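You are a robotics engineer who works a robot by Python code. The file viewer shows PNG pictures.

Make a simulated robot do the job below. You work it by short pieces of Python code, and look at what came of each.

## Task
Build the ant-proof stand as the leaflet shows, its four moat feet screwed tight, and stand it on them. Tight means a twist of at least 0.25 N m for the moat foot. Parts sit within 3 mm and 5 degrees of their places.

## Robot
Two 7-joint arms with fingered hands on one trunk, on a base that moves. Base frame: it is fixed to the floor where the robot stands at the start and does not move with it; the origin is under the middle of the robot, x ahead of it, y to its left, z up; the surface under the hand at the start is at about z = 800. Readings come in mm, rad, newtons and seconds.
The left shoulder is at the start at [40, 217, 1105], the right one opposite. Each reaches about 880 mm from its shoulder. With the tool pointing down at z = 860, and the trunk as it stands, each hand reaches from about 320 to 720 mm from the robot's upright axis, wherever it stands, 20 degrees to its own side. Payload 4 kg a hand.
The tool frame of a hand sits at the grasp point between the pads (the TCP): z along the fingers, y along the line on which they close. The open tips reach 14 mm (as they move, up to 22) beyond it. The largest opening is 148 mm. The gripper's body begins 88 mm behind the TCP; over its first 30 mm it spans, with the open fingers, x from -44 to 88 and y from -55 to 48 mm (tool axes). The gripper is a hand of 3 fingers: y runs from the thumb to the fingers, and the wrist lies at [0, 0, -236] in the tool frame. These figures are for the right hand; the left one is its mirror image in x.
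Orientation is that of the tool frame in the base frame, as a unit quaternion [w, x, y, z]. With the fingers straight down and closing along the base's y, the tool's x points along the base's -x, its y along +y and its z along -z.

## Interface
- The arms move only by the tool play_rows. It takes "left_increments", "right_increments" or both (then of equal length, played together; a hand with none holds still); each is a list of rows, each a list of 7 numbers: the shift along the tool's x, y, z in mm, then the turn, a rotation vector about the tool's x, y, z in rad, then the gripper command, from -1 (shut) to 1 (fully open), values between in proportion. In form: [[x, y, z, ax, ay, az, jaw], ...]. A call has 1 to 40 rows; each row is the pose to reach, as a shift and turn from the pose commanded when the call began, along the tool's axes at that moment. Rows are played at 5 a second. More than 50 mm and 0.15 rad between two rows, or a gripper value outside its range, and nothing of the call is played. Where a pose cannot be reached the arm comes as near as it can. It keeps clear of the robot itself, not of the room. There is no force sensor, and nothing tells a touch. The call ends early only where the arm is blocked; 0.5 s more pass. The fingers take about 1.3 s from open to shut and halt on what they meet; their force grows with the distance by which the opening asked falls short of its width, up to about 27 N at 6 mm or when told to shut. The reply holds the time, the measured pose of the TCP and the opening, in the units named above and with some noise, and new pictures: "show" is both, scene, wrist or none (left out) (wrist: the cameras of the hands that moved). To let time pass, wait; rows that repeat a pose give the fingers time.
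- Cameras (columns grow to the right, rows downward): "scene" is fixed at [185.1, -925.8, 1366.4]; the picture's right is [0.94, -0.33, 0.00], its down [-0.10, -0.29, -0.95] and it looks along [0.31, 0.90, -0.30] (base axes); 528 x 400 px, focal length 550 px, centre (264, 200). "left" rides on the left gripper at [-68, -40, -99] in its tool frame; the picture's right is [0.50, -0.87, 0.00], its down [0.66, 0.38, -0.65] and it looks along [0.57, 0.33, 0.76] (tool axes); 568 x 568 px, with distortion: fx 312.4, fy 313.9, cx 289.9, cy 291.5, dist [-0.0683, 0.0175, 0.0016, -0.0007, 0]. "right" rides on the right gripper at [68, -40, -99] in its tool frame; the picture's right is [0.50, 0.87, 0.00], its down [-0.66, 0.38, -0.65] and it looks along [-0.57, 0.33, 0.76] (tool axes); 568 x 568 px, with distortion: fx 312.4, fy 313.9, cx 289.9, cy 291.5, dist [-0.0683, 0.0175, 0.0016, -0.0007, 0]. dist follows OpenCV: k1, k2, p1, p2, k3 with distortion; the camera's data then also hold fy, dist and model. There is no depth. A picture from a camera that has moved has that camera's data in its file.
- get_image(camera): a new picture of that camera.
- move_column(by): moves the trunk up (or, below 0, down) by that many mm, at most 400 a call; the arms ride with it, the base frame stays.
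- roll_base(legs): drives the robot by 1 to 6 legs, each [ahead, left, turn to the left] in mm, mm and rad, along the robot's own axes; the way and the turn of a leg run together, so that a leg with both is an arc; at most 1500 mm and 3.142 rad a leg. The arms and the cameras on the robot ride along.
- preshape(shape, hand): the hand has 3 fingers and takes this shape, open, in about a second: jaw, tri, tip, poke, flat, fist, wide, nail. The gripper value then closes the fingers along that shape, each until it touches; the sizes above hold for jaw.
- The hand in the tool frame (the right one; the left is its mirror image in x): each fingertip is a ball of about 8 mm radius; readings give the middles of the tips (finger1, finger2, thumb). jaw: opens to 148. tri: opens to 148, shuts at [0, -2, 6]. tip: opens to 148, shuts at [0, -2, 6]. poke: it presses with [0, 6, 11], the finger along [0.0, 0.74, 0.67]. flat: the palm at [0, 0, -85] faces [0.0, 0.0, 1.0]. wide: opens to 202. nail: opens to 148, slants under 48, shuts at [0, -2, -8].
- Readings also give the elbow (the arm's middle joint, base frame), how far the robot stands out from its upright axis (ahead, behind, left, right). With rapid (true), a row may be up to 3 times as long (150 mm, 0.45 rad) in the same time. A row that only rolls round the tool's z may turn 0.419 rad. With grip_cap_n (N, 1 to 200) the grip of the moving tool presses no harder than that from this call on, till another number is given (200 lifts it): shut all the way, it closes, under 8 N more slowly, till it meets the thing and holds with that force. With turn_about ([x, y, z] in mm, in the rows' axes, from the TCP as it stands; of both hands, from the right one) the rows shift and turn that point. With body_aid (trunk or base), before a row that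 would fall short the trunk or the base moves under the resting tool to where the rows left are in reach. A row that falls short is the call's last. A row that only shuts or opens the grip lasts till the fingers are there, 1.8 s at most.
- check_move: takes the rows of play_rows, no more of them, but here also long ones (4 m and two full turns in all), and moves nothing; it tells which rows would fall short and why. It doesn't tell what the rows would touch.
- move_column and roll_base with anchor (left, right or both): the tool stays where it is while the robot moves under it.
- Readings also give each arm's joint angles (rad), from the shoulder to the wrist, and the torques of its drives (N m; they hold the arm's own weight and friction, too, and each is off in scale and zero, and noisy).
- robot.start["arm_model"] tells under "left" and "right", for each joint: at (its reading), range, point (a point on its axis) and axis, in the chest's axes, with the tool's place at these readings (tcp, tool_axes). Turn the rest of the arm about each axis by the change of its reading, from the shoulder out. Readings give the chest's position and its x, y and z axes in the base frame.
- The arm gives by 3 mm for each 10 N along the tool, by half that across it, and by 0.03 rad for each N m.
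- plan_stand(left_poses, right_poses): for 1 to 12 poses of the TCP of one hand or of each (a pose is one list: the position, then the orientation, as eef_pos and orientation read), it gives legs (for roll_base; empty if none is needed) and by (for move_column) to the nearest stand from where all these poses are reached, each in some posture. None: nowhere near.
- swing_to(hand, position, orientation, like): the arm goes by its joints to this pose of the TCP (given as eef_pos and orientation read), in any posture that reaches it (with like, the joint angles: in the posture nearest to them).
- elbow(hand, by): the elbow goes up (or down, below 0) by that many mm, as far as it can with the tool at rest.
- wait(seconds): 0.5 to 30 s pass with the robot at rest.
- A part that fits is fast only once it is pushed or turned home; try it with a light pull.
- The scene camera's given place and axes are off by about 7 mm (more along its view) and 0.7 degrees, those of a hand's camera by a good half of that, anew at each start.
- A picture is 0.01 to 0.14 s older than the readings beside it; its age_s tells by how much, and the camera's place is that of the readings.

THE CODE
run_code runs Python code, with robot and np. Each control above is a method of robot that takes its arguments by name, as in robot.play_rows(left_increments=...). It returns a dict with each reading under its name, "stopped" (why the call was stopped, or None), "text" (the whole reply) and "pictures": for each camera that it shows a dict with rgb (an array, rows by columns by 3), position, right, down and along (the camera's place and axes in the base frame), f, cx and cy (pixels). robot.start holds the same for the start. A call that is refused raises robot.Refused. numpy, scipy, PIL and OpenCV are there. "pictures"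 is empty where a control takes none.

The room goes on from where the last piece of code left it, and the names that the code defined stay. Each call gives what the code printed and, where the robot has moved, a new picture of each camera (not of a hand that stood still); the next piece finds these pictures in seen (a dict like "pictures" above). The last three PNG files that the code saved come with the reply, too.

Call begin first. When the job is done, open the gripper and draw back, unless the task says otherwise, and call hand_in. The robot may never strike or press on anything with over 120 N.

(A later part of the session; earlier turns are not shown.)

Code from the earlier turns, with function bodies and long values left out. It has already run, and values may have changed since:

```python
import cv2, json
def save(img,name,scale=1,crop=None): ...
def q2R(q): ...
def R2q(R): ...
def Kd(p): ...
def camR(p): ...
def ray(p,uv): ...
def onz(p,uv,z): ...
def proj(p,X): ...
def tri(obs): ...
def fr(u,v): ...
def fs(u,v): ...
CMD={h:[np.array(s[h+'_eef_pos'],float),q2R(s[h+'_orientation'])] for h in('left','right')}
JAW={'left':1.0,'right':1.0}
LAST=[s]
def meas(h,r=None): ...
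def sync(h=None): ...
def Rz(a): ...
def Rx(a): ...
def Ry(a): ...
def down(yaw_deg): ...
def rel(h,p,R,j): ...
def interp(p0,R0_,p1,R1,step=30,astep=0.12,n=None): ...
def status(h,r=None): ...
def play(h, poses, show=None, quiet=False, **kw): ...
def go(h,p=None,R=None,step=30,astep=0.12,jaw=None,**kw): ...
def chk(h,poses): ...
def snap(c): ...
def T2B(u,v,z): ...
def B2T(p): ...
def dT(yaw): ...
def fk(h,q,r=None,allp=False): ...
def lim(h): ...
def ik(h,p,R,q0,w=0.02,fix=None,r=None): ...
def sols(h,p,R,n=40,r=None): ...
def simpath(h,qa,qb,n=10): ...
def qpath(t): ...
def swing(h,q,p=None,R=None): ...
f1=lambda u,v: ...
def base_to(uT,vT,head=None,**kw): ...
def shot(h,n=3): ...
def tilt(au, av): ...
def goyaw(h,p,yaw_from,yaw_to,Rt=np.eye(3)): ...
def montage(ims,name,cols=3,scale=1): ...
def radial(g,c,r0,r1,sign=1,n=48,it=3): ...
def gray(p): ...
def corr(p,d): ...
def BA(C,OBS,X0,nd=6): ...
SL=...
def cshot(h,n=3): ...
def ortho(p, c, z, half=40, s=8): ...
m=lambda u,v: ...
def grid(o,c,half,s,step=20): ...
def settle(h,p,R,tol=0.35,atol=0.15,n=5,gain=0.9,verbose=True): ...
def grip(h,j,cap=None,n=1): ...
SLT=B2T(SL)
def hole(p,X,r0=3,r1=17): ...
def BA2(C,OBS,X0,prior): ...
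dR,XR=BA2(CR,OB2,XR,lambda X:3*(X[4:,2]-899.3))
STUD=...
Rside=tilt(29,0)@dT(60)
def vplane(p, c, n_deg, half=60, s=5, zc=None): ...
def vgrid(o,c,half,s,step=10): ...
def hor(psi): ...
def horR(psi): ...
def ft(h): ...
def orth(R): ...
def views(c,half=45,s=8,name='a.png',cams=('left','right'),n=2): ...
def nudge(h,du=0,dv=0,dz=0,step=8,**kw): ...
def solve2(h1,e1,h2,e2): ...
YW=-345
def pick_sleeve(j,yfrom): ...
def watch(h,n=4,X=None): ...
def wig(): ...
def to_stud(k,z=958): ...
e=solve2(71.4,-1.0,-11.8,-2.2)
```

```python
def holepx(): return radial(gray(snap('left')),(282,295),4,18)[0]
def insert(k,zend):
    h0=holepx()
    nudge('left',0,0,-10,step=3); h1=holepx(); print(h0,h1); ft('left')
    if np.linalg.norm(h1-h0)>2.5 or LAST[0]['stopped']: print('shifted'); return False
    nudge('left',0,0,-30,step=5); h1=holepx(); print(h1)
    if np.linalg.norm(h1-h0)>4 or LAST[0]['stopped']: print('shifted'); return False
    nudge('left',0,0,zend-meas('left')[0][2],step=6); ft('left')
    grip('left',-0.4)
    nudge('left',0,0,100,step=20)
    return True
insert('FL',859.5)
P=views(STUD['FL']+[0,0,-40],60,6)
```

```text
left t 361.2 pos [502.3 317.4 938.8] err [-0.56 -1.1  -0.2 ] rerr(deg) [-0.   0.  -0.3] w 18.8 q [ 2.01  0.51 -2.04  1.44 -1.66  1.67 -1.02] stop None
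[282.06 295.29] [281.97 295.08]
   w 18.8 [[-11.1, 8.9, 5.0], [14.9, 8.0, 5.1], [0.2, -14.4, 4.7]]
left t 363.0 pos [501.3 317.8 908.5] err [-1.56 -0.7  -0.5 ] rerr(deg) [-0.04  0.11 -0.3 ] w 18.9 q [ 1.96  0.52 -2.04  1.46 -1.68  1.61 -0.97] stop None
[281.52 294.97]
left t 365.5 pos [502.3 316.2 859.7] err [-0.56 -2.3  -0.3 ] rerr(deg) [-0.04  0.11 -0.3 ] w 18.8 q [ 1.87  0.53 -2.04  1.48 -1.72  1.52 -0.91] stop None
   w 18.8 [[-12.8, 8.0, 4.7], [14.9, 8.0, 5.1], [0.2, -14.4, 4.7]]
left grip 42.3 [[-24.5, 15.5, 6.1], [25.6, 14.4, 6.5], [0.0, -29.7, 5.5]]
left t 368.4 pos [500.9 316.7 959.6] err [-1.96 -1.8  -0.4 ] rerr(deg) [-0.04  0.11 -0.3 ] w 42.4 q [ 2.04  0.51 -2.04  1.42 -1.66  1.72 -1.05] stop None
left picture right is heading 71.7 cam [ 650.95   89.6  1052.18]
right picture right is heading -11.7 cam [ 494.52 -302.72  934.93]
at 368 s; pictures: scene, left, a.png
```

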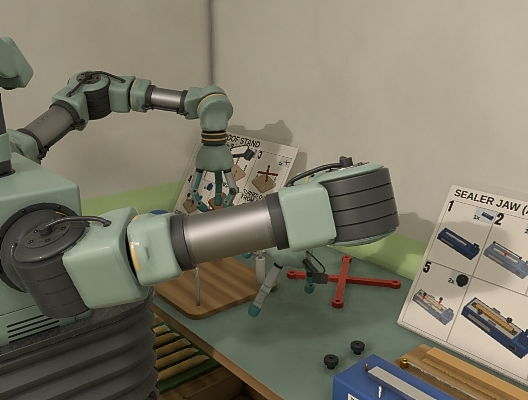

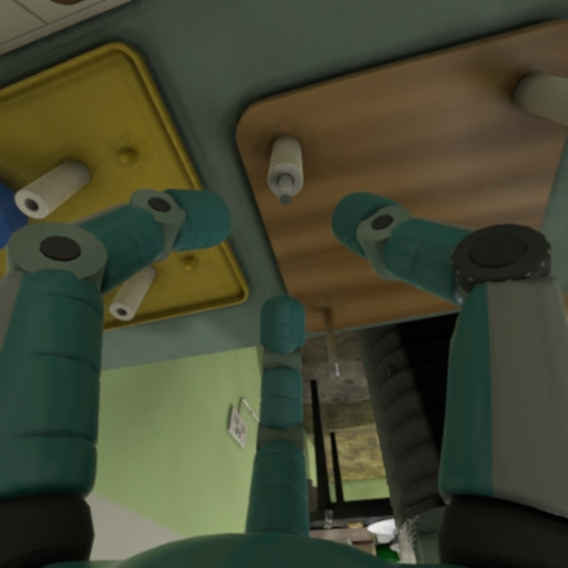

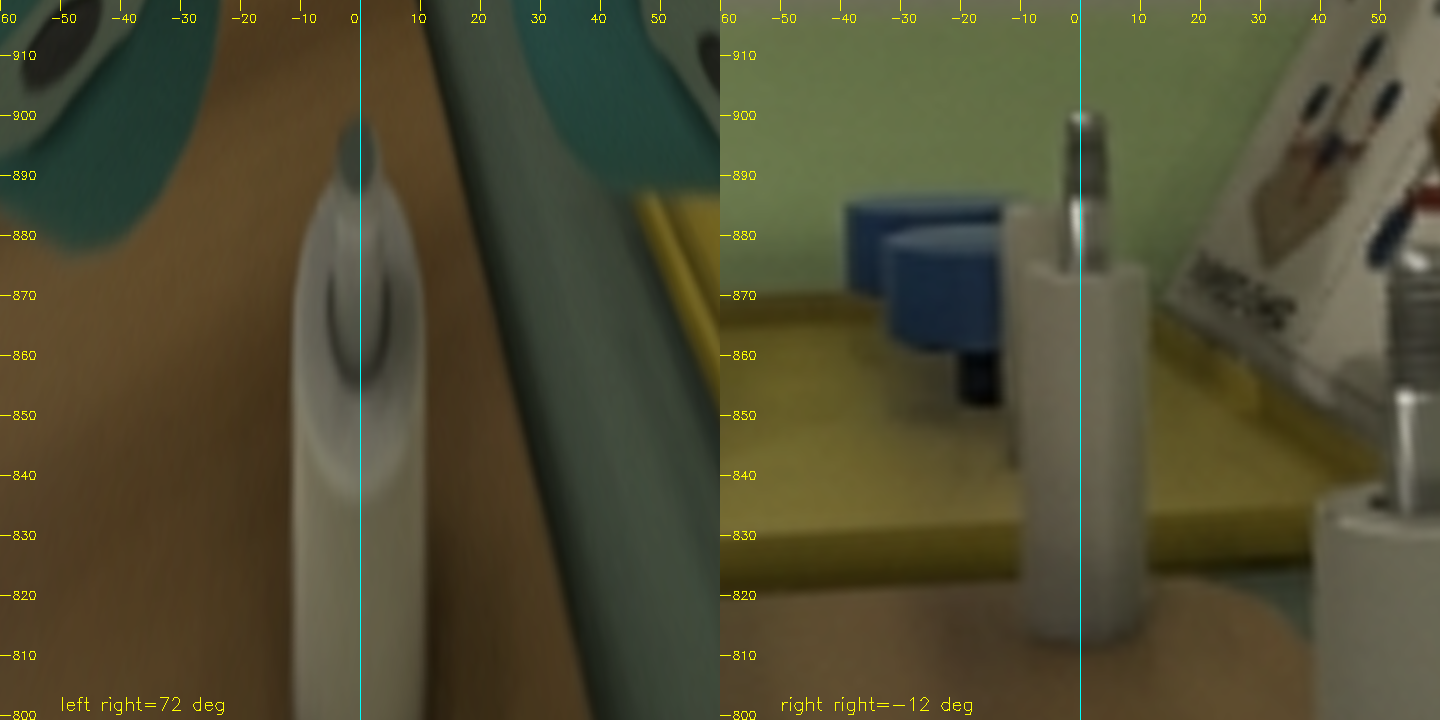

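```python
go('right',T2B(490,-230,890),Rside)
def pick_sleeve(j):
    u,v,_=SLT[j]
    go('left',T2B(u,v,960),dT(YW))
    go('left',T2B(u+1.5,v+1,888),step=20)
    p=cshot('left'); X=B2T(onz(p,hole(p,SL[j]),863.2)); mp=B2T(meas('left')[0]); d=X[:2]-mp[:2]; print('sleeve',X,'offset',d)
    if np.linalg.norm(d)>5: return False
    nudge('left',d[0],d[1],-38,step=10); print(B2T(LAST[0]['left_elbow']))
    grip('left',-0.55); grip('left',-0.78,cap=200); watch('left',1,(282,294))
    nudge('left',0,0,20,step=5); watch('left',1,(282,294))
    return True
if pick_sleeve(1):
    go('left',T2B(505,284,958),step=15); go('left',T2B(480,30,958),step=12); ft('left')
    to_stud('NR')
    P=views(STUD['NR']+[0,0,10],40,9)
```

```text
right t 369.4 pos [539.9 -36.7 889.5] err [-0.18 -0.4  -0.5 ] rerr(deg) [ 0.06  0.07 -0.09] w 147.3 q [ 1.92  0.84 -2.03  1.9  -1.35  1.07  1.05] stop None
left t 371.3 pos [365.2 445.7 960.6] err [-1.26 -1.81  0.6 ] rerr(deg) [-0.22 -0.07 -0.3 ] w 42.4 q [ 2.24  0.94 -2.2   1.7  -1.75  1.76 -1.24] stop None
left t 372.6 pos [366.2 448.5 887.6] err [-1.29 -0.48 -0.4 ] rerr(deg) [-0.04  0.11 -0.19] w 42.4 q [ 2.08  0.97 -2.19  1.74 -1.8   1.61 -1.14] stop None
sleeve [503.56 283.47 863.2 ] offset [-0.54 -1.37]
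left t 373.8 pos [366.9 445.7 849.1] err [-0.59 -1.81 -0.9 ] rerr(deg) [-0.07  0.22 -0.19] w 42.4 q [ 1.99  0.98 -2.19  1.75 -1.83  1.52 -1.08] stop None
[ 275.16  425.51 1159.6 ]
left grip 32.9 [[-22.3, 11.6, 6.2], [21.5, 12.9, 5.8], [0.1, -24.8, 6.2]]
left grip 18.1 [[-13.0, 7.9, 4.9], [13.2, 6.7, 5.1], [0.6, -16.2, 4.7]]
   18.6 [[-13.0, 7.9, 4.9], [13.2, 6.7, 5.1], [0.5, -16.3, 6.2]] [286.85 291.73]
left t 378.7 pos [367.2 447.6 868.8] err [-0.29  0.09 -1.2 ] rerr(deg) [-0.14  0.07 -0.19] w 18.7 q [ 2.04  0.98 -2.18  1.75 -1.82  1.57 -1.11] stop None
   18.7 [[-13.0, 7.9, 4.9], [13.2, 6.7, 5.1], [-0.2, -16.4, 4.6]] [286.84 292.08]
left t 380.9 pos [367.7 447.7 957.4] err [ 0.36 -0.34 -0.6 ] rerr(deg) [-0.14  0.07 -0.19] w 18.1 q [ 2.23  0.95 -2.2   1.69 -1.76  1.76 -1.24] stop None
left t 386.7 pos [435.  201.6 958.7] err [-1.31 -0.71  0.7 ] rerr(deg) [-0.04  0.11 -0.19] w 17.9 q [ 2.08  0.48 -1.92  1.85 -1.65  1.63 -0.56] stop None
   w 17.9 [[-12.8, 6.7, 5.3], [13.3, 7.3, 4.9], [0.4, -15.6, 6.2]]
left t 386.9 pos [434.9 201.7 958.7] err [-1.41 -0.61  0.7 ] rerr(deg) [-0.14  0.07 -0.3 ] w 17.9 q [ 2.08  0.48 -1.93  1.85 -1.65  1.63 -0.56] stop None
   w 17.9 [[-12.8, 6.7, 5.3], [13.3, 7.3, 4.9], [0.4, -15.6, 6.2]]
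left t 389.5 pos [401.8  96.2 958. ] err [-1.29 -1.39  0.  ] rerr(deg) [ 0.07  0.14 -0.19] w 18.2 q [ 2.06  0.3  -1.8   1.98 -1.63  1.59 -0.21] stop None
   18.2 [[-13.7, 7.0, 4.5], [13.3, 7.3, 4.9], [0.4, -15.6, 6.2]] [285.36 291.24]
left picture right is heading 70.8 cam [ 477.78  -80.07 1051.78]
right picture right is heading 15.9 cam [ 491.35 -341.95  933.33]
at 390 s; pictures: scene, right, left, a.png
```

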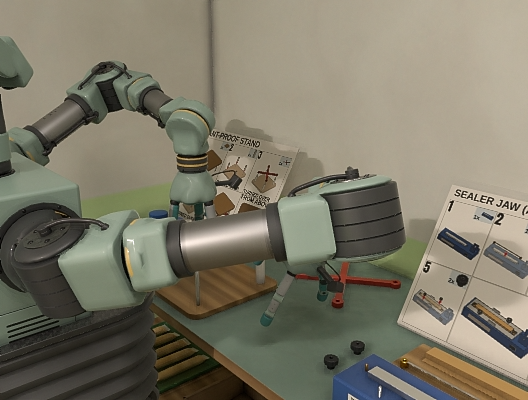

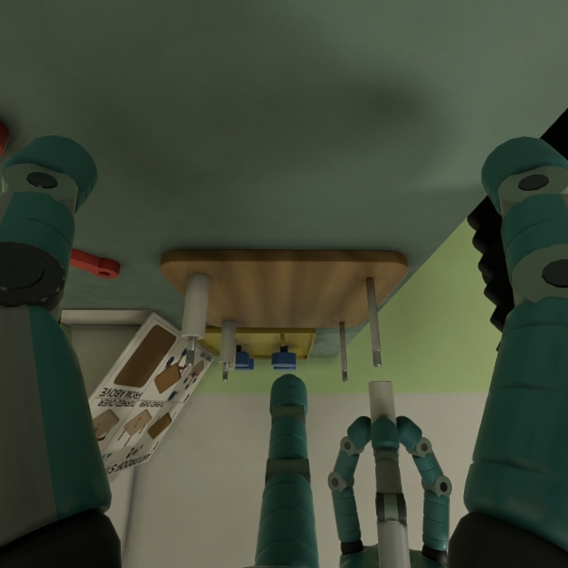

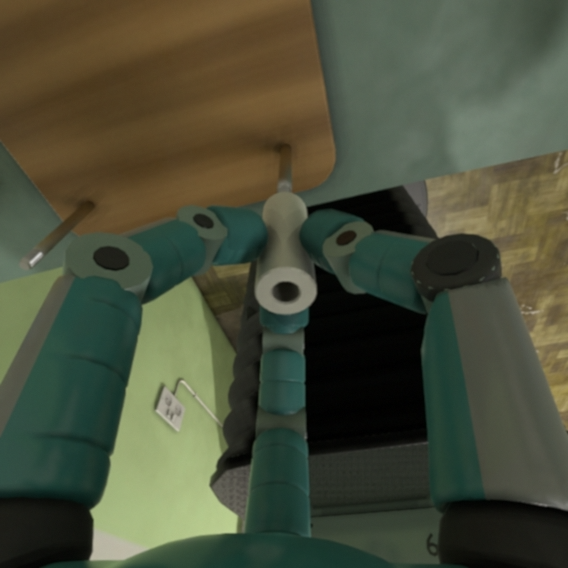

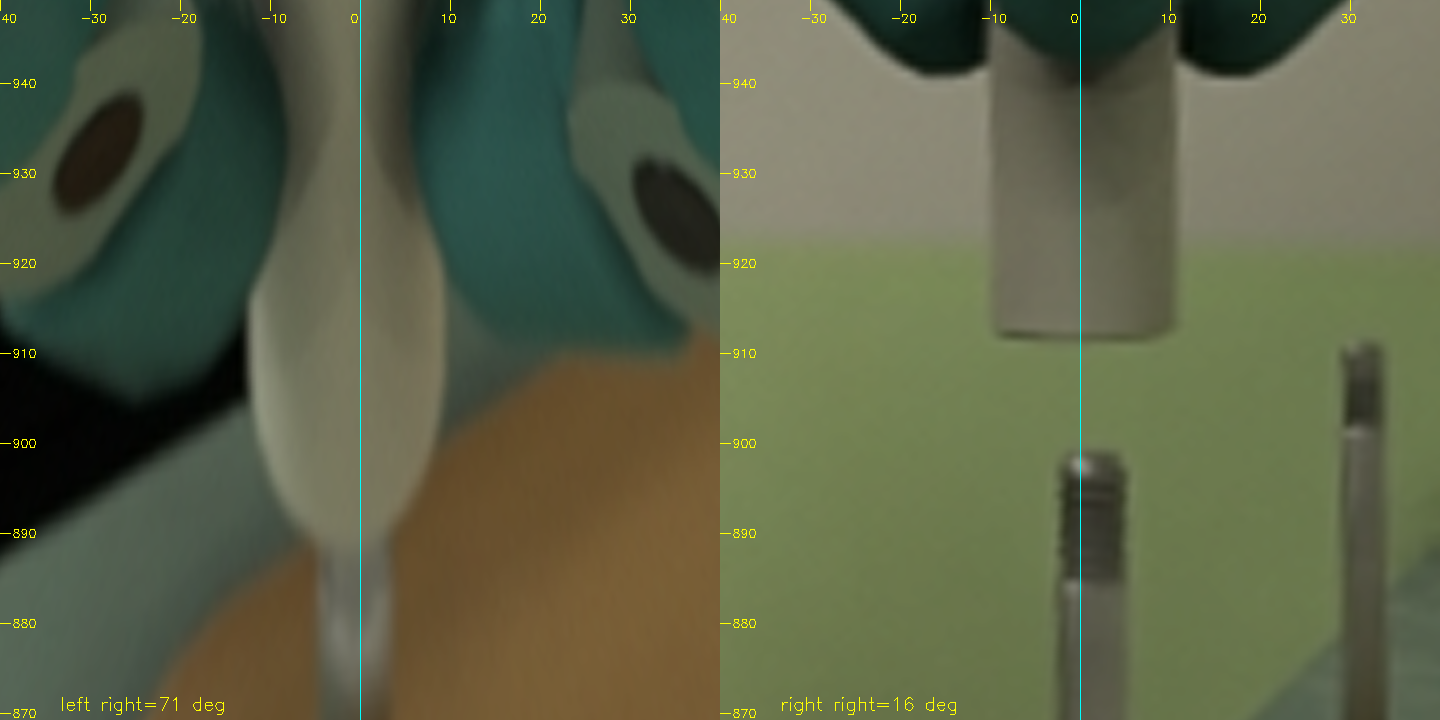

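```python
e=solve2(70.8,-0.9,15.9,-0.9); print(e)
nudge('left',-e[0],-e[1],-9)
P=views(STUD['NR']+[0,0,0],30,12)
```

```text
[-0.74 -0.7 ]
left t 390.9 pos [404.8  97.4 948.4] err [ 1.28 -1.1  -0.6 ] rerr(deg) [-0.14  0.07 -0.3 ] w 18.2 q [ 2.05  0.3  -1.81  1.98 -1.65  1.58 -0.2 ] stop None
left picture right is heading 72.3 cam [ 478.37  -78.28 1043.29]
right picture right is heading 15.9 cam [ 491.44 -341.99  933.23]
at 391 s; pictures: scene, left, a.png
```

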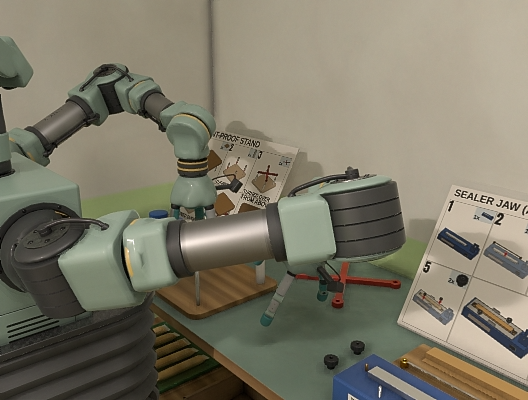

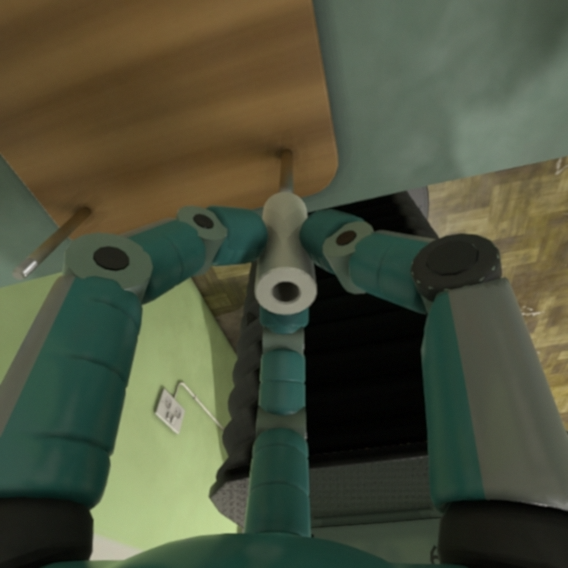

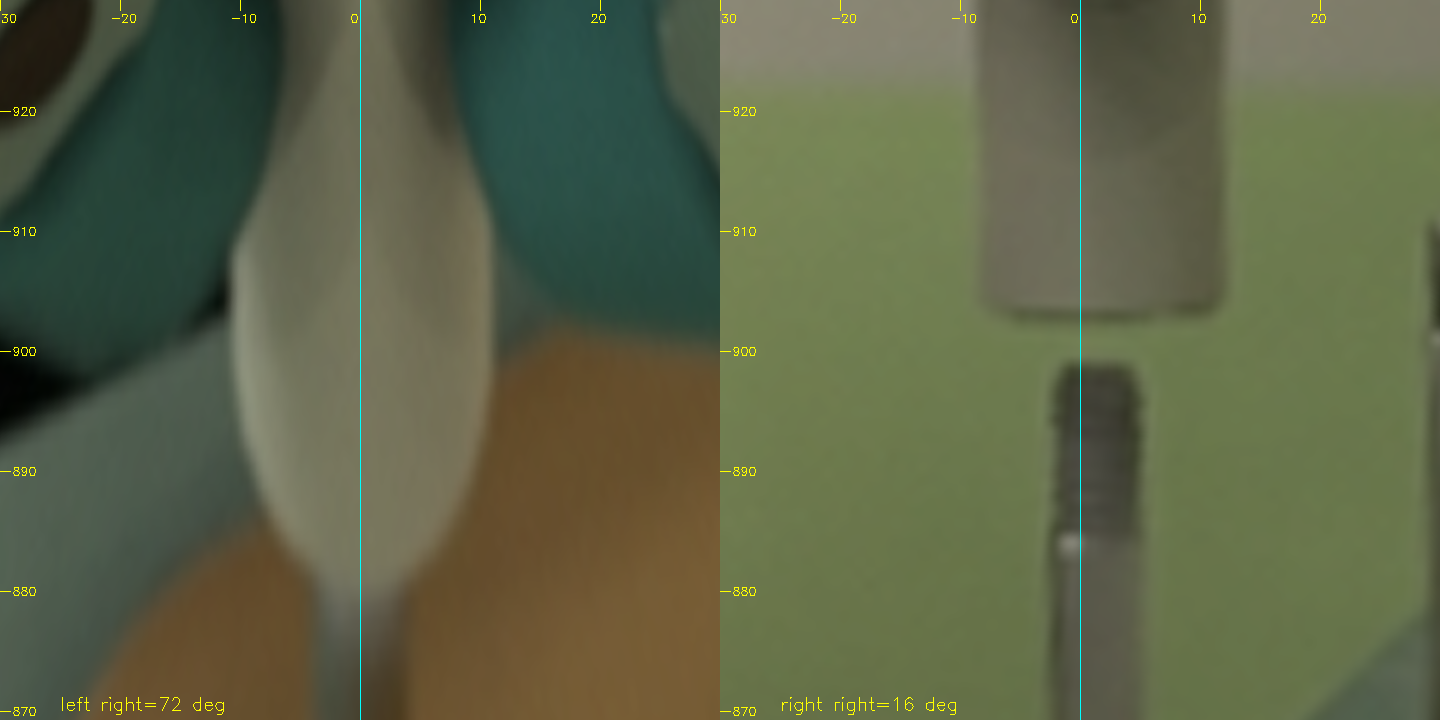

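```python
if insert('NR',859.5):
    save(cshot('right')['rgb'][::-1,::-1],'b.png',3,(130,130,430,350))
    go('left',T2B(480,60,965))
    if pick_sleeve(3):
        go('left',T2B(609,284,958),step=15); go('left',T2B(470,150,958),step=12); ft('left')
        to_stud('NL')
        P=views(STUD['NL']+[0,0,10],40,9)
```

```text
left t 392.2 pos [402.2  97.  939.8] err [-1.32 -1.5   0.8 ] rerr(deg) [-0.   0.  -0.3] w 18.2 q [ 2.03  0.3  -1.81  2.   -1.66  1.56 -0.18] stop None
[285.33 291.26] [285.3  291.25]
   w 18.2 [[-12.7, 7.7, 4.7], [13.3, 7.3, 4.9], [0.4, -15.6, 6.2]]
left t 394.0 pos [402.6  97.7 910.1] err [-0.92 -0.8   1.1 ] rerr(deg) [-0.   0.  -0.3] w 19.8 q [ 1.99  0.29 -1.86  2.02 -1.71  1.5  -0.13] stop None
[284.77 293.34]
left t 396.3 pos [401.5  96.9 859. ] err [-2.02 -1.6   0.6 ] rerr(deg) [-0.   0.  -0.3] w 18.7 q [ 1.89  0.28 -1.92  2.04 -1.81  1.43 -0.04] stop None
   w 18.7 [[-12.7, 7.7, 4.7], [12.5, 6.8, 5.5], [0.1, -15.8, 5.0]]
left grip 44.0 [[-25.8, 14.6, 5.5], [26.7, 13.9, 4.6], [-0.2, -29.3, 5.7]]
left t 399.4 pos [402.1  97.2 958.3] err [-1.42 -1.3  -0.1 ] rerr(deg) [-0.14  0.07 -0.19] w 44.2 q [ 2.07  0.3  -1.8   1.98 -1.62  1.58 -0.22] stop None
left t 401.1 pos [423.9 229.8 964.5] err [-1.52 -0.46 -0.5 ] rerr(deg) [-0.04  0.11 -0.3 ] w 44.4 q [ 2.11  0.56 -1.94  1.86 -1.66  1.66 -0.62] stop None
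left t 404.1 pos [464.5 483.8 958.3] err [ 0.12 -1.96 -1.7 ] rerr(deg) [-0.04  0.11 -0.3 ] w 44.4 q [ 2.05  0.69 -2.16  1.16 -1.68  1.79 -1.53] stop None
left t 405.4 pos [464.4 486.6 887.1] err [-1.02 -0.64 -0.9 ] rerr(deg) [-0.    0.   -0.19] w 44.4 q [ 1.92  0.72 -2.13  1.21 -1.7   1.64 -1.43] stop None
sleeve [608.57 283.1  863.2 ] offset [-0.86 -1.57]
left t 406.8 pos [465.3 485.  850. ] err [ 0.12 -0.47  0.  ] rerr(deg) [-0.    0.   -0.19] w 44.4 q [ 1.85  0.72 -2.14  1.22 -1.69  1.54 -1.37] stop None
[ 342.78  361.91 1153.5 ]
left grip 32.4 [[-21.2, 11.8, 6.1], [21.7, 12.1, 6.0], [0.1, -23.7, 6.1]]
left grip 18.8 [[-13.2, 6.9, 4.0], [13.7, 8.0, 4.7], [-0.6, -13.8, 4.4]]
   18.9 [[-13.3, 7.4, 5.0], [13.7, 8.0, 4.7], [-0.6, -13.8, 4.4]] [280.3  296.54]
left t 411.5 pos [465.2 484.5 869.9] err [ 0.02 -0.97 -0.1 ] rerr(deg) [-0.    0.   -0.19] w 18.9 q [ 1.89  0.72 -2.14  1.22 -1.68  1.58 -1.39] stop None
   18.4 [[-12.5, 7.3, 4.6], [14.5, 8.5, 5.4], [-0.6, -13.8, 4.4]] [279.1  297.65]
left t 413.9 pos [463.8 485.1 958.8] err [-0.44 -0.72  0.8 ] rerr(deg) [-0.11 -0.04 -0.19] w 18.3 q [ 2.05  0.69 -2.17  1.16 -1.68  1.77 -1.52] stop None
left t 418.0 pos [383.4 308.2 957.6] err [-0.01 -2.28 -0.4 ] rerr(deg) [-0.    0.   -0.19] w 17.8 q [ 2.17  0.77 -2.05  1.94 -1.7   1.67 -0.78] stop None
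   w 17.8 [[-14.2, 7.6, 5.5], [14.4, 9.1, 4.7], [-0.6, -13.8, 4.4]]
left t 418.4 pos [383.3 308.1 957.6] err [-0.11 -2.38 -0.4 ] rerr(deg) [-0.    0.   -0.19] w 18.2 q [ 2.17  0.77 -2.05  1.94 -1.7   1.67 -0.78] stop None
   w 18.2 [[-12.8, 8.5, 5.2], [14.4, 9.1, 4.7], [-0.6, -13.8, 4.4]]
left t 420.3 pos [340.4 254.8 958.5] err [-1.44 -1.8   0.5 ] rerr(deg) [-0.14  0.07 -0.19] w 18.6 q [ 2.18  0.76 -1.97  2.16 -1.68  1.65 -0.53] stop None
   18.6 [[-12.8, 8.5, 5.2], [14.4, 9.1, 4.7], [0.2, -14.1, 4.6]] [277.99 296.49]
left picture right is heading 71.6 cam [ 479.43   91.01 1050.2 ]
right picture right is heading 9.8 cam [ 489.6  -342.03  933.63]
at 421 s; pictures: scene, left, b.png, a.png
```

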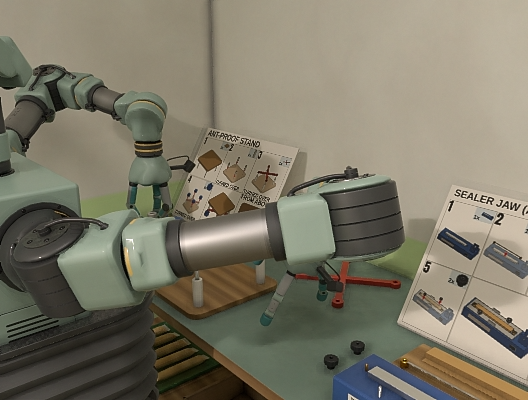

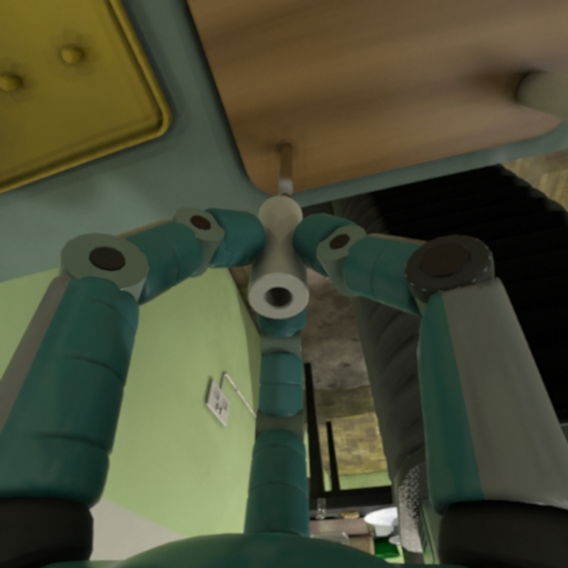

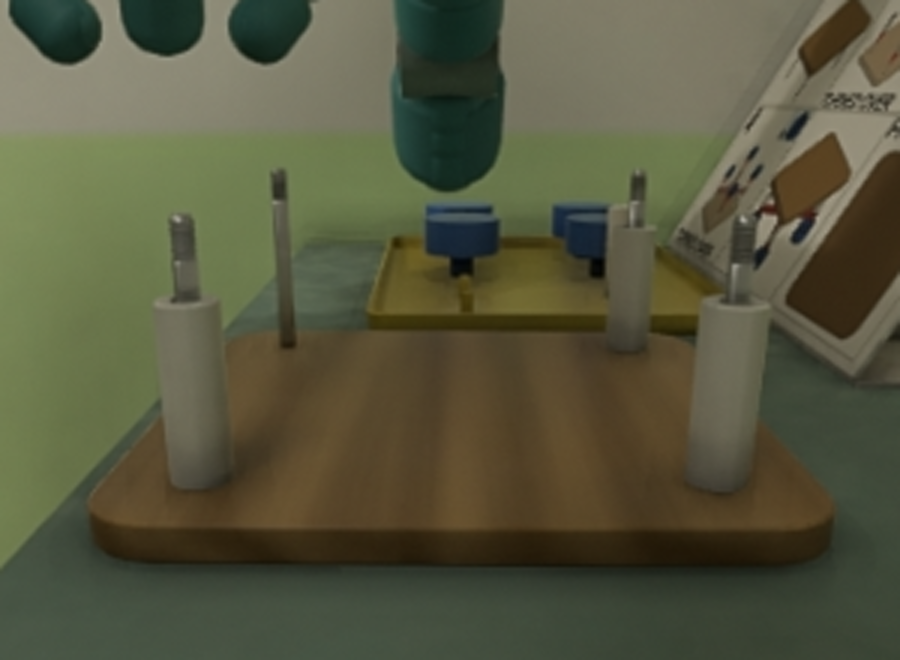

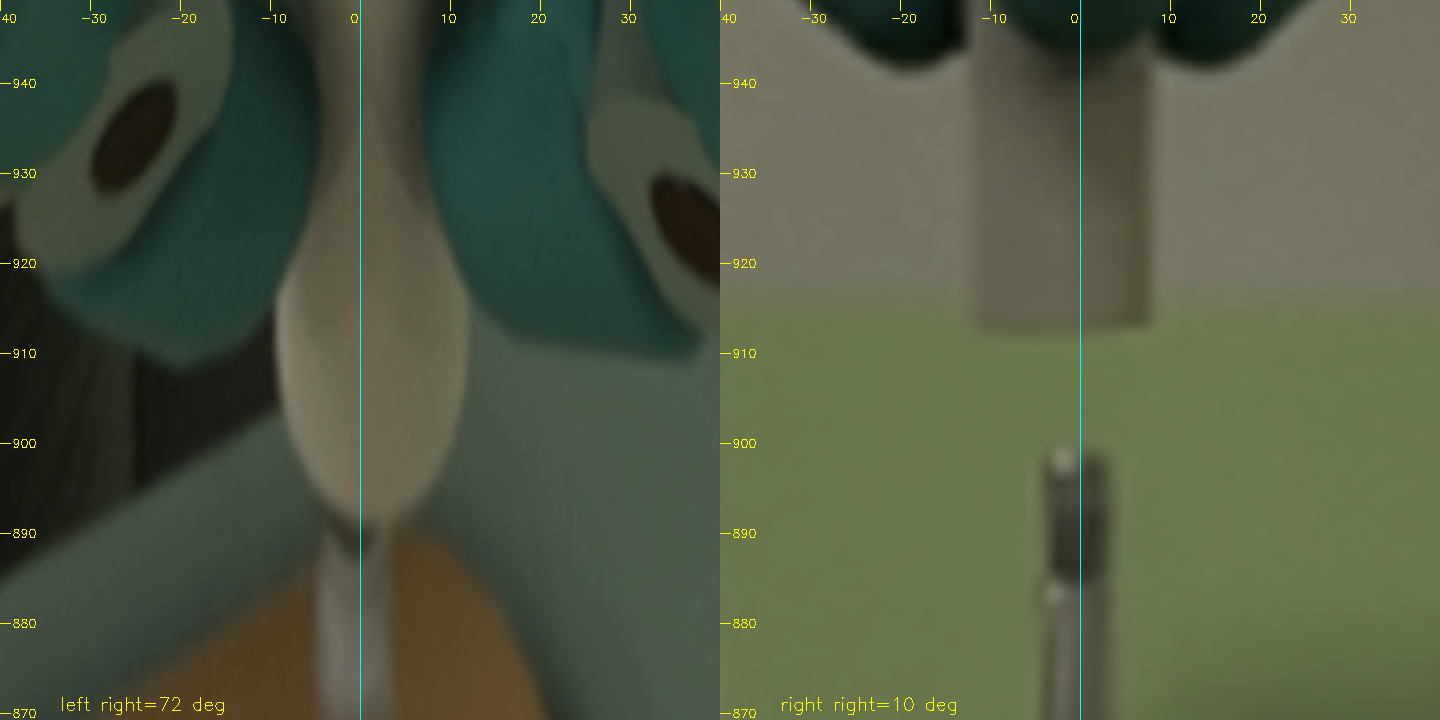

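```python
e=solve2(71.6,1.9,9.8,-1.8); print(e)
nudge('left',-e[0],-e[1],-9)
P=views(STUD['NL']+[0,0,0],30,12)
```

```text
[-2.3   2.77]
left t 421.9 pos [343.9 252.6 950. ] err [-1.09 -2.26  1.  ] rerr(deg) [-0.04  0.11 -0.19] w 18.6 q [ 2.15  0.76 -1.97  2.16 -1.7   1.63 -0.51] stop None
left picture right is heading 70.5 cam [ 481.89   88.76 1043.09]
right picture right is heading 9.8 cam [ 489.47 -342.08  933.63]
at 422 s; pictures: scene, left, a.png
```

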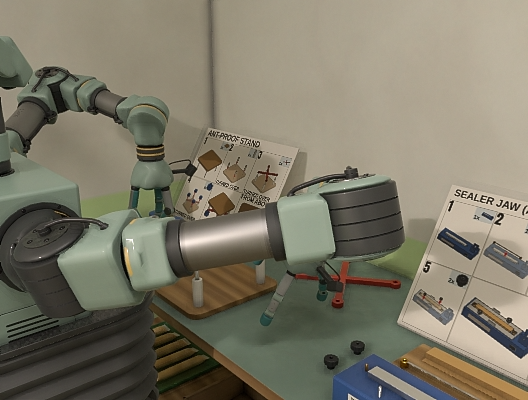

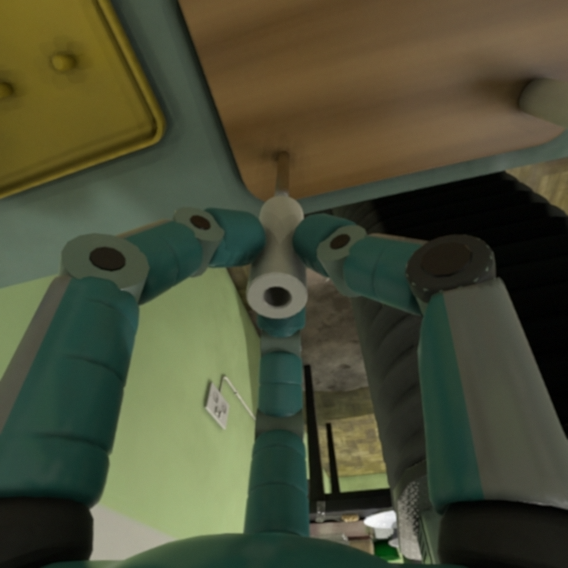

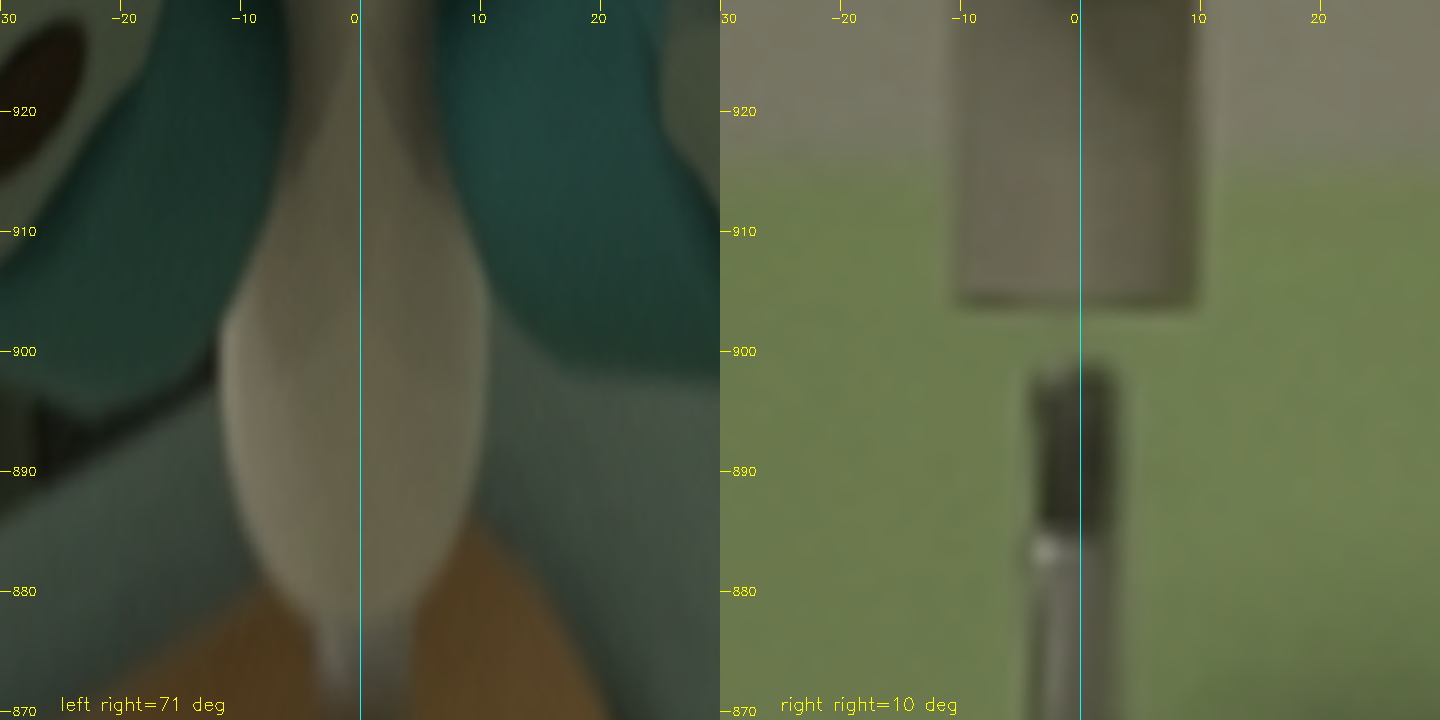

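```python
CMD_=CMD['left'][0].copy()
nudge('left',-0.2,0.6,-2)
if insert('NL',859.5):
    go('left',T2B(500,230,1000),dT(-300))
    save(cshot('right')['rgb'][::-1,::-1],'b.png',3,(130,130,430,350))
```

```text
left t 422.8 pos [345.  253.3 946.9] err [ 0.41 -2.05 -0.1 ] rerr(deg) [-0.14  0.07 -0.3 ] w 18.4 q [ 2.15  0.76 -1.97  2.16 -1.7   1.62 -0.51] stop None
left t 424.2 pos [344.8 254.4 936.9] err [ 0.21 -0.95 -0.1 ] rerr(deg) [-0.   0.  -0.3] w 18.2 q [ 2.13  0.76 -1.98  2.17 -1.72  1.61 -0.49] stop None
[277.29 296.24] [277.79 295.41]
   w 18.2 [[-12.8, 8.5, 5.2], [14.0, 8.1, 5.1], [0.0, -14.1, 5.0]]
left t 425.9 pos [343.5 254.2 907.6] err [-1.09 -1.15  0.6 ] rerr(deg) [-0.   0.  -0.3] w 18.4 q [ 2.06  0.76 -2.    2.2  -1.78  1.56 -0.44] stop None
[277.45 293.78]
left t 428.1 pos [343.8 253.4 859.8] err [-0.79 -1.95  0.9 ] rerr(deg) [-0.18  0.18 -0.3 ] w 18.4 q [ 1.98  0.74 -2.06  2.22 -1.87  1.46 -0.35] stop None
   w 18.4 [[-13.5, 7.8, 5.0], [14.3, 7.8, 5.4], [0.0, -14.1, 5.0]]
left grip 45.2 [[-25.8, 14.6, 4.8], [25.6, 15.6, 6.3], [-0.1, -28.6, 5.3]]
left t 430.9 pos [343.9 253.5 960.1] err [-0.69 -1.85  1.2 ] rerr(deg) [-0.07  0.22 -0.08] w 43.4 q [ 2.18  0.75 -1.96  2.15 -1.68  1.65 -0.54] stop None
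left t 432.9 pos [ 380.1  394.9 1000.4] err [-2.2  -1.01  0.4 ] rerr(deg) [-0.15  0.17 -0.22] w 43.4 q [ 2.27  0.86 -2.12  1.73 -1.72  1.84 -0.37] stop None
at 433 s; pictures: scene, left, b.png
```

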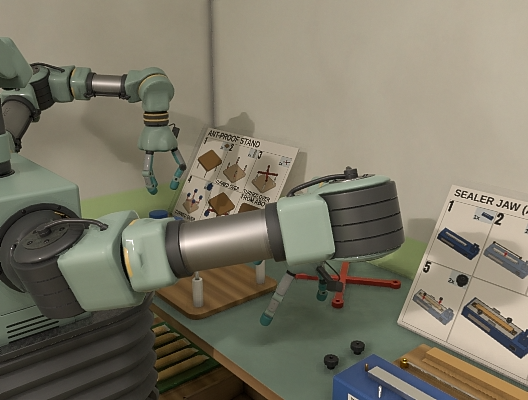

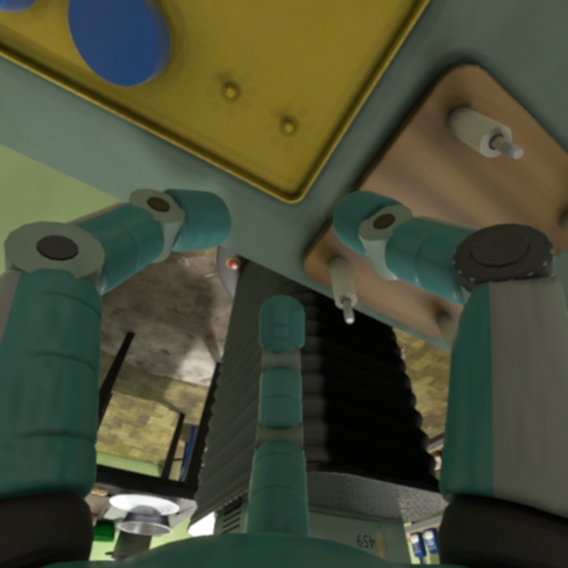

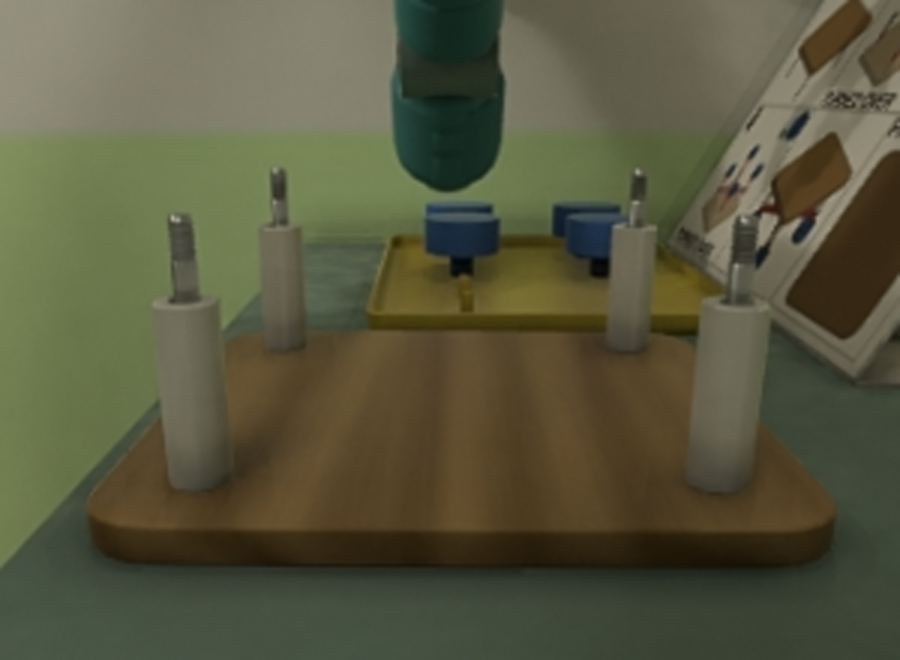

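```python
go('right',T2B(560,-200,950),dT(30))
ims=[]
for shp in ('tip','nail'):
    robot.preshape(shape=shp,hand='right')
    for j in (-0.3,-0.45,-0.55,-0.65,-0.75,-0.85):
        r=play('right',[(CMD['right'][0],CMD['right'][1],j)],quiet=True); r=robot.wait(seconds=0.5); print(shp,j,r['right_gripper_width'],r['right_fingertips'])
        if j in(-0.55,-0.75): ims.append(snap('right')['rgb'])
montage(ims,'a.png',cols=2)
robot.preshape(shape='jaw',hand='right'); JAW['right']=1
XC=B2T(XR[:4]); print(XC,XC.mean(0))
for u,v in((747,-159),(712,-185)):
    chk('right',[(T2B(u,v,815),dT(36.6))])
```

```text
right t 435.4 pos [595.3  19.1 949.1] err [ 0.9   2.02 -0.9 ] rerr(deg) [-0.26  0.   -0.12] w 147.3 q [ 2.14  0.33 -2.21  1.49 -1.4   1.48  1.5 ] stop None
tip -0.3 51.8 [[28.8, 17.0, 5.9], [-29.7, 17.2, 6.4], [0.4, -34.2, 6.4]]
tip -0.45 40.6 [[23.8, 14.8, 6.3], [-25.6, 14.0, 6.2], [0.9, -28.7, 5.8]]
tip -0.55 33.8 [[21.3, 12.1, 6.1], [-20.9, 11.9, 5.6], [-0.5, -24.3, 5.2]]
tip -0.65 25.7 [[18.3, 9.5, 6.2], [-17.4, 11.4, 6.0], [0.0, -20.8, 6.8]]
tip -0.75 19.5 [[16.1, 7.6, 5.1], [-14.7, 8.0, 5.7], [-0.3, -17.1, 5.5]]
tip -0.85 10.8 [[12.1, 7.5, 6.3], [-11.4, 6.7, 6.0], [-0.7, -13.2, 5.8]]
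nail -0.3 50.5 [[29.2, 17.0, -6.6], [-29.3, 16.8, -6.5], [0.1, -34.5, -6.9]]
nail -0.45 39.2 [[25.1, 13.6, -7.7], [-24.6, 13.7, -8.0], [0.9, -27.2, -7.8]]
nail -0.55 31.9 [[20.1, 12.1, -8.0], [-20.6, 12.4, -8.9], [-0.1, -24.4, -7.7]]
nail -0.65 25.3 [[18.6, 11.4, -7.9], [-17.3, 11.3, -8.8], [-0.7, -21.0, -8.4]]
nail -0.75 18.0 [[13.4, 8.2, -8.2], [-14.6, 7.8, -8.7], [0.4, -17.6, -8.4]]
nail -0.85 10.6 [[10.8, 7.2, -7.0], [-10.7, 6.4, -8.5], [-0.1, -14.3, -8.3]]
[[ 675.06  -61.95  809.37]
 [ 843.47  -86.42  809.76]
 [ 818.86 -255.76  809.9 ]
 [ 650.11 -231.47  809.35]] [ 746.87 -158.9   809.6 ]
right hand would fall short: row 1 (row 1: the arm is stretched; short by 68.0 mm and 0.035 rad; no clear posture reaches the last pose from here; it does with the base 200.0 mm ahead and 0.0 to the left; it does with the tool turned by [0.436, -0.279, 0.0] rad about the base axes; with body_aid the robot looks for a place from which the rows are in reach)
right fingertips at the last pose, as now bent (base frame): [[683.0, 85.0, 807.0], [757.0, 202.0, 808.0], [822.0, 80.0, 808.0]]
right hand would fall short: row 1 (row 1: the arm is stretched; short by 22.0 mm and 0.017 rad; no clear posture reaches the last pose from here; it does with the base 100.0 mm ahead and 0.0 to the left; it does with the tool turned by [0.436, -0.279, 0.0] rad about the base axes; with body_aid the robot looks for a place from which the rows are in reach)
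right fingertips at the last pose, as now bent (base frame): [[660.0, 48.0, 807.0], [734.0, 166.0, 808.0], [799.0, 43.0, 808.0]]
at 459 s; pictures: scene, right, a.png
```

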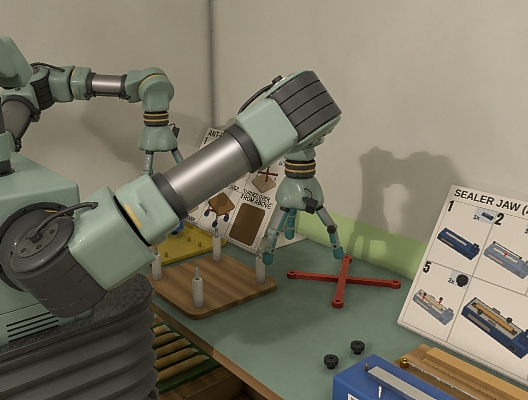

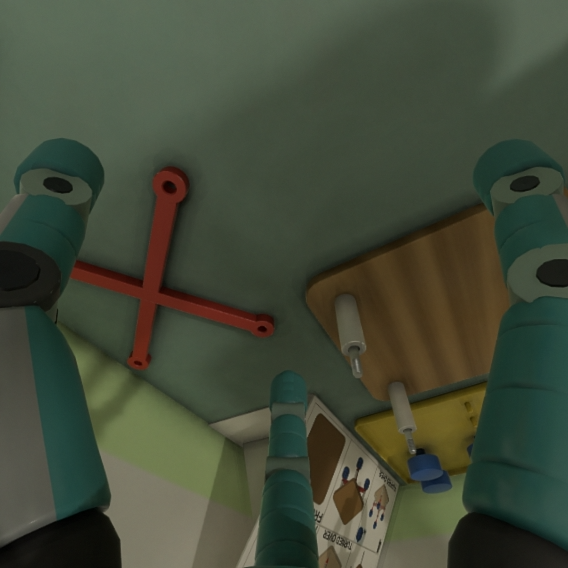

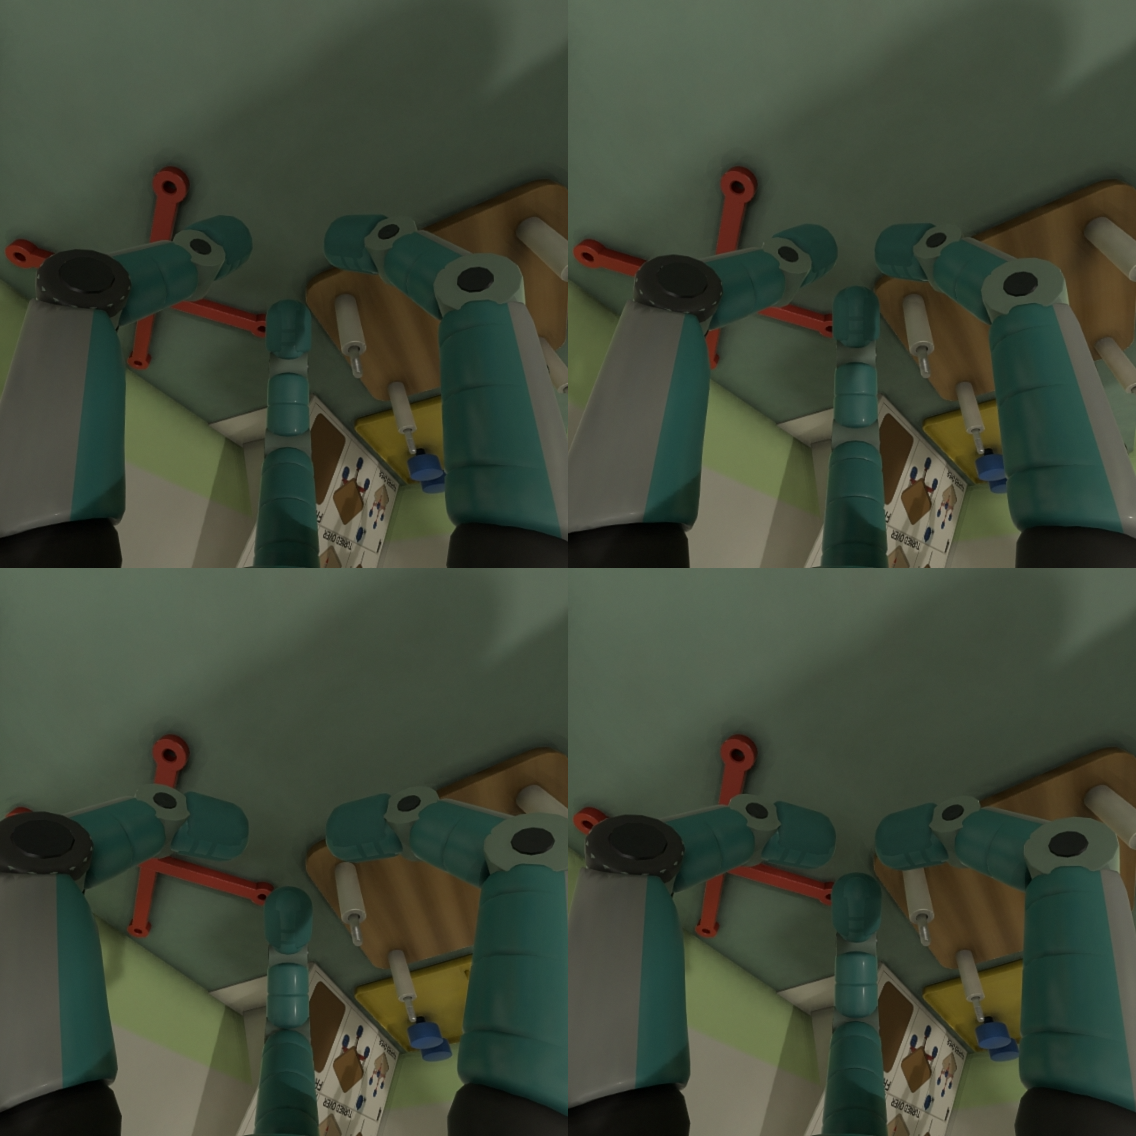

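```python
cX=XC.mean(0); dD=(XC[3]-cX); dD[2]=0; dD/=np.linalg.norm(dD); yawX=np.degrees(np.arctan2(-dD[1],-dD[0])); print(yawX)
RX=dT(yawX); pin=T2B(*(cX+78*dD)[:2],815)+5*RX[:,1]
grip('right',-0.42)
c=chk('right',[(pin+[0,0,60],RX),(pin,RX)])
if 'every row' in c['text']:
    go('right',pin+[0,0,50],RX); go('right',pin+[0,0,20],RX,step=10)
    p=cshot('right'); print(B2T(meas('right')[0]),B2T(pin))
    o=grid(ortho(p,B2T(pin),809.6,60,6),B2T(pin),60,6,10)
    pm,Rm=meas('right')
    for f in LAST[0]['right_fingertips']:
        w=B2T(pm+Rm@np.array(f)); cv2.circle(o,(int((B2T(pin)[1]+60-w[1])*6),int((B2T(pin)[0]+60-w[0])*6)),48,(0,255,255),1)
    save(o,'a.png')
```

```text
36.866206965010086
right grip 43.1 [[24.9, 14.4, 6.4], [-25.5, 13.4, 5.7], [-0.4, -29.1, 5.7]]
every row is in reach
right fingertips at the last pose, as now bent (base frame): [[684.0, 45.0, 808.0], [710.0, 88.0, 809.0], [734.0, 44.0, 809.0]]
right t 463.1 pos [708.9  60.1 864.5] err [ 0.71  0.47 -0.5 ] rerr(deg) [-0.1  -0.06 -0.01] w 43.3 q [ 1.77  0.09 -2.2   0.68 -1.45  1.63  0.91] stop None
right t 464.9 pos [709.2  59.2 834.3] err [ 1.01 -0.43 -0.7 ] rerr(deg) [-0.1  -0.06 -0.27] w 43.3 q [ 1.72  0.1  -2.19  0.7  -1.46  1.57  0.95] stop None
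[ 682.26 -202.46  834.3 ] [ 681.47 -201.7   815.  ]
at 465 s; pictures: scene, right, a.png
```

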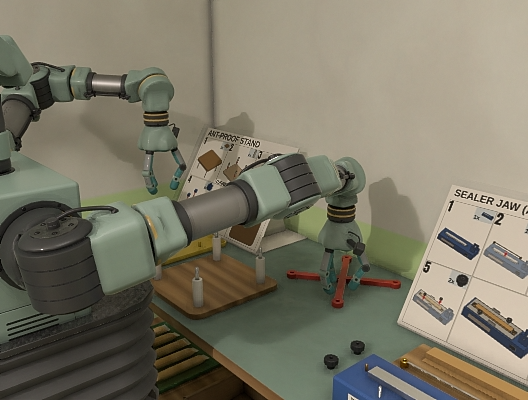

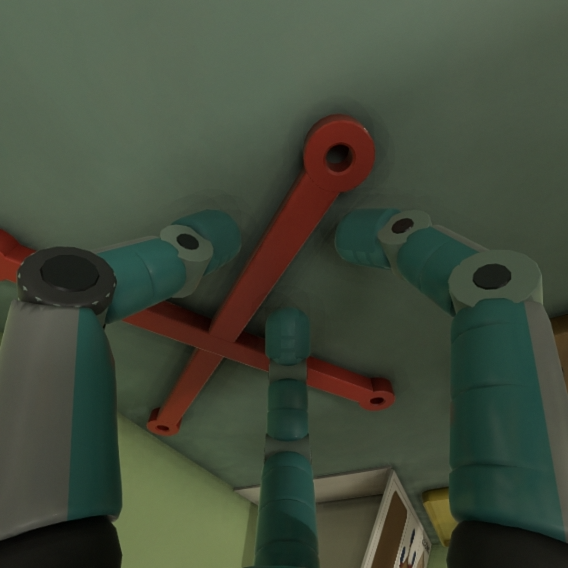

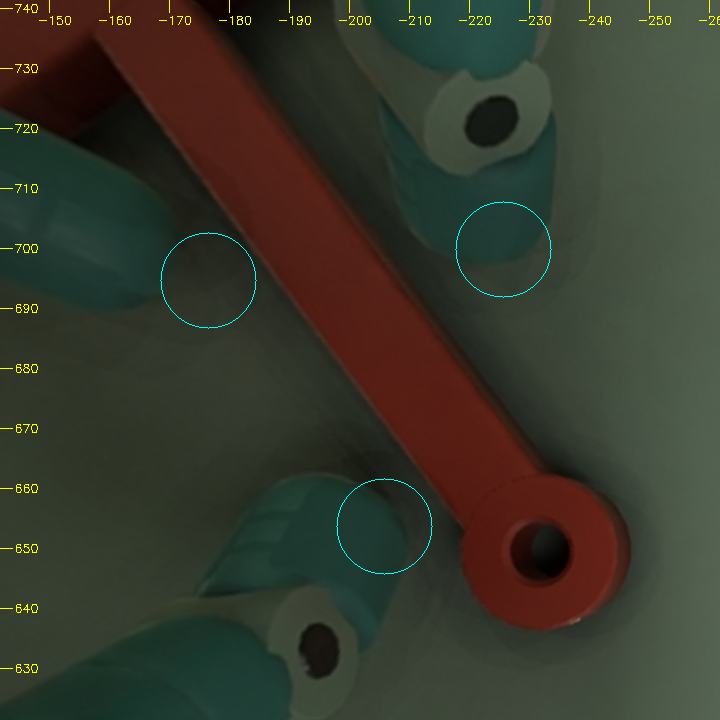

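```python
pin2=pin+3*RX[:,1]
go('right',pin2,RX,step=7)
p0=cshot('right')
grip('right',-0.62,cap=200); p1=cshot('right')
grip('right',-1,cap=20); r=robot.wait(seconds=1); LAST[0]=r; ft('right'); p2=cshot('right')
nudge('right',0,0,12,step=4); ft('right'); r=robot.wait(seconds=1); LAST[0]=r; ft('right'); p3=cshot('right')
montage([p['rgb'][90:470,100:480] for p in (p0,p1,p2,p3)],'a.png',cols=2,scale=2)
save(snap('scene')['rgb'],'b.png',5,(260,220,420,330))
```

```text
right t 466.0 pos [706.5  61.  814.9] err [ 0.86 -0.21 -0.1 ] rerr(deg) [ 0.   -0.   -0.01] w 43.3 q [ 1.7   0.09 -2.19  0.71 -1.47  1.53  0.97] stop None
right grip 26.0 [[13.3, 9.0, 4.2], [-13.4, 9.1, 4.3], [-1.3, -19.7, 4.2]]
right grip 23.3 [[6.1, 8.3, 1.0], [-5.5, 7.5, 0.7], [0.0, -18.9, 5.7]]
   w 23.4 [[6.1, 8.3, 1.0], [-5.5, 7.5, 0.7], [0.0, -18.9, 5.7]]
right t 470.8 pos [705.7  60.6 827.3] err [ 0.06 -0.61  0.3 ] rerr(deg) [-0.06  0.1  -0.01] w 23.8 q [ 1.71  0.1  -2.19  0.71 -1.47  1.55  0.96] stop None
   w 23.8 [[6.1, 7.1, 1.0], [-6.5, 6.7, 0.8], [0.0, -18.9, 5.7]]
   w 23.8 [[6.1, 7.1, 1.0], [-6.5, 6.7, 0.8], [0.0, -18.9, 5.7]]
at 472 s; pictures: scene, right, a.png, b.png
```

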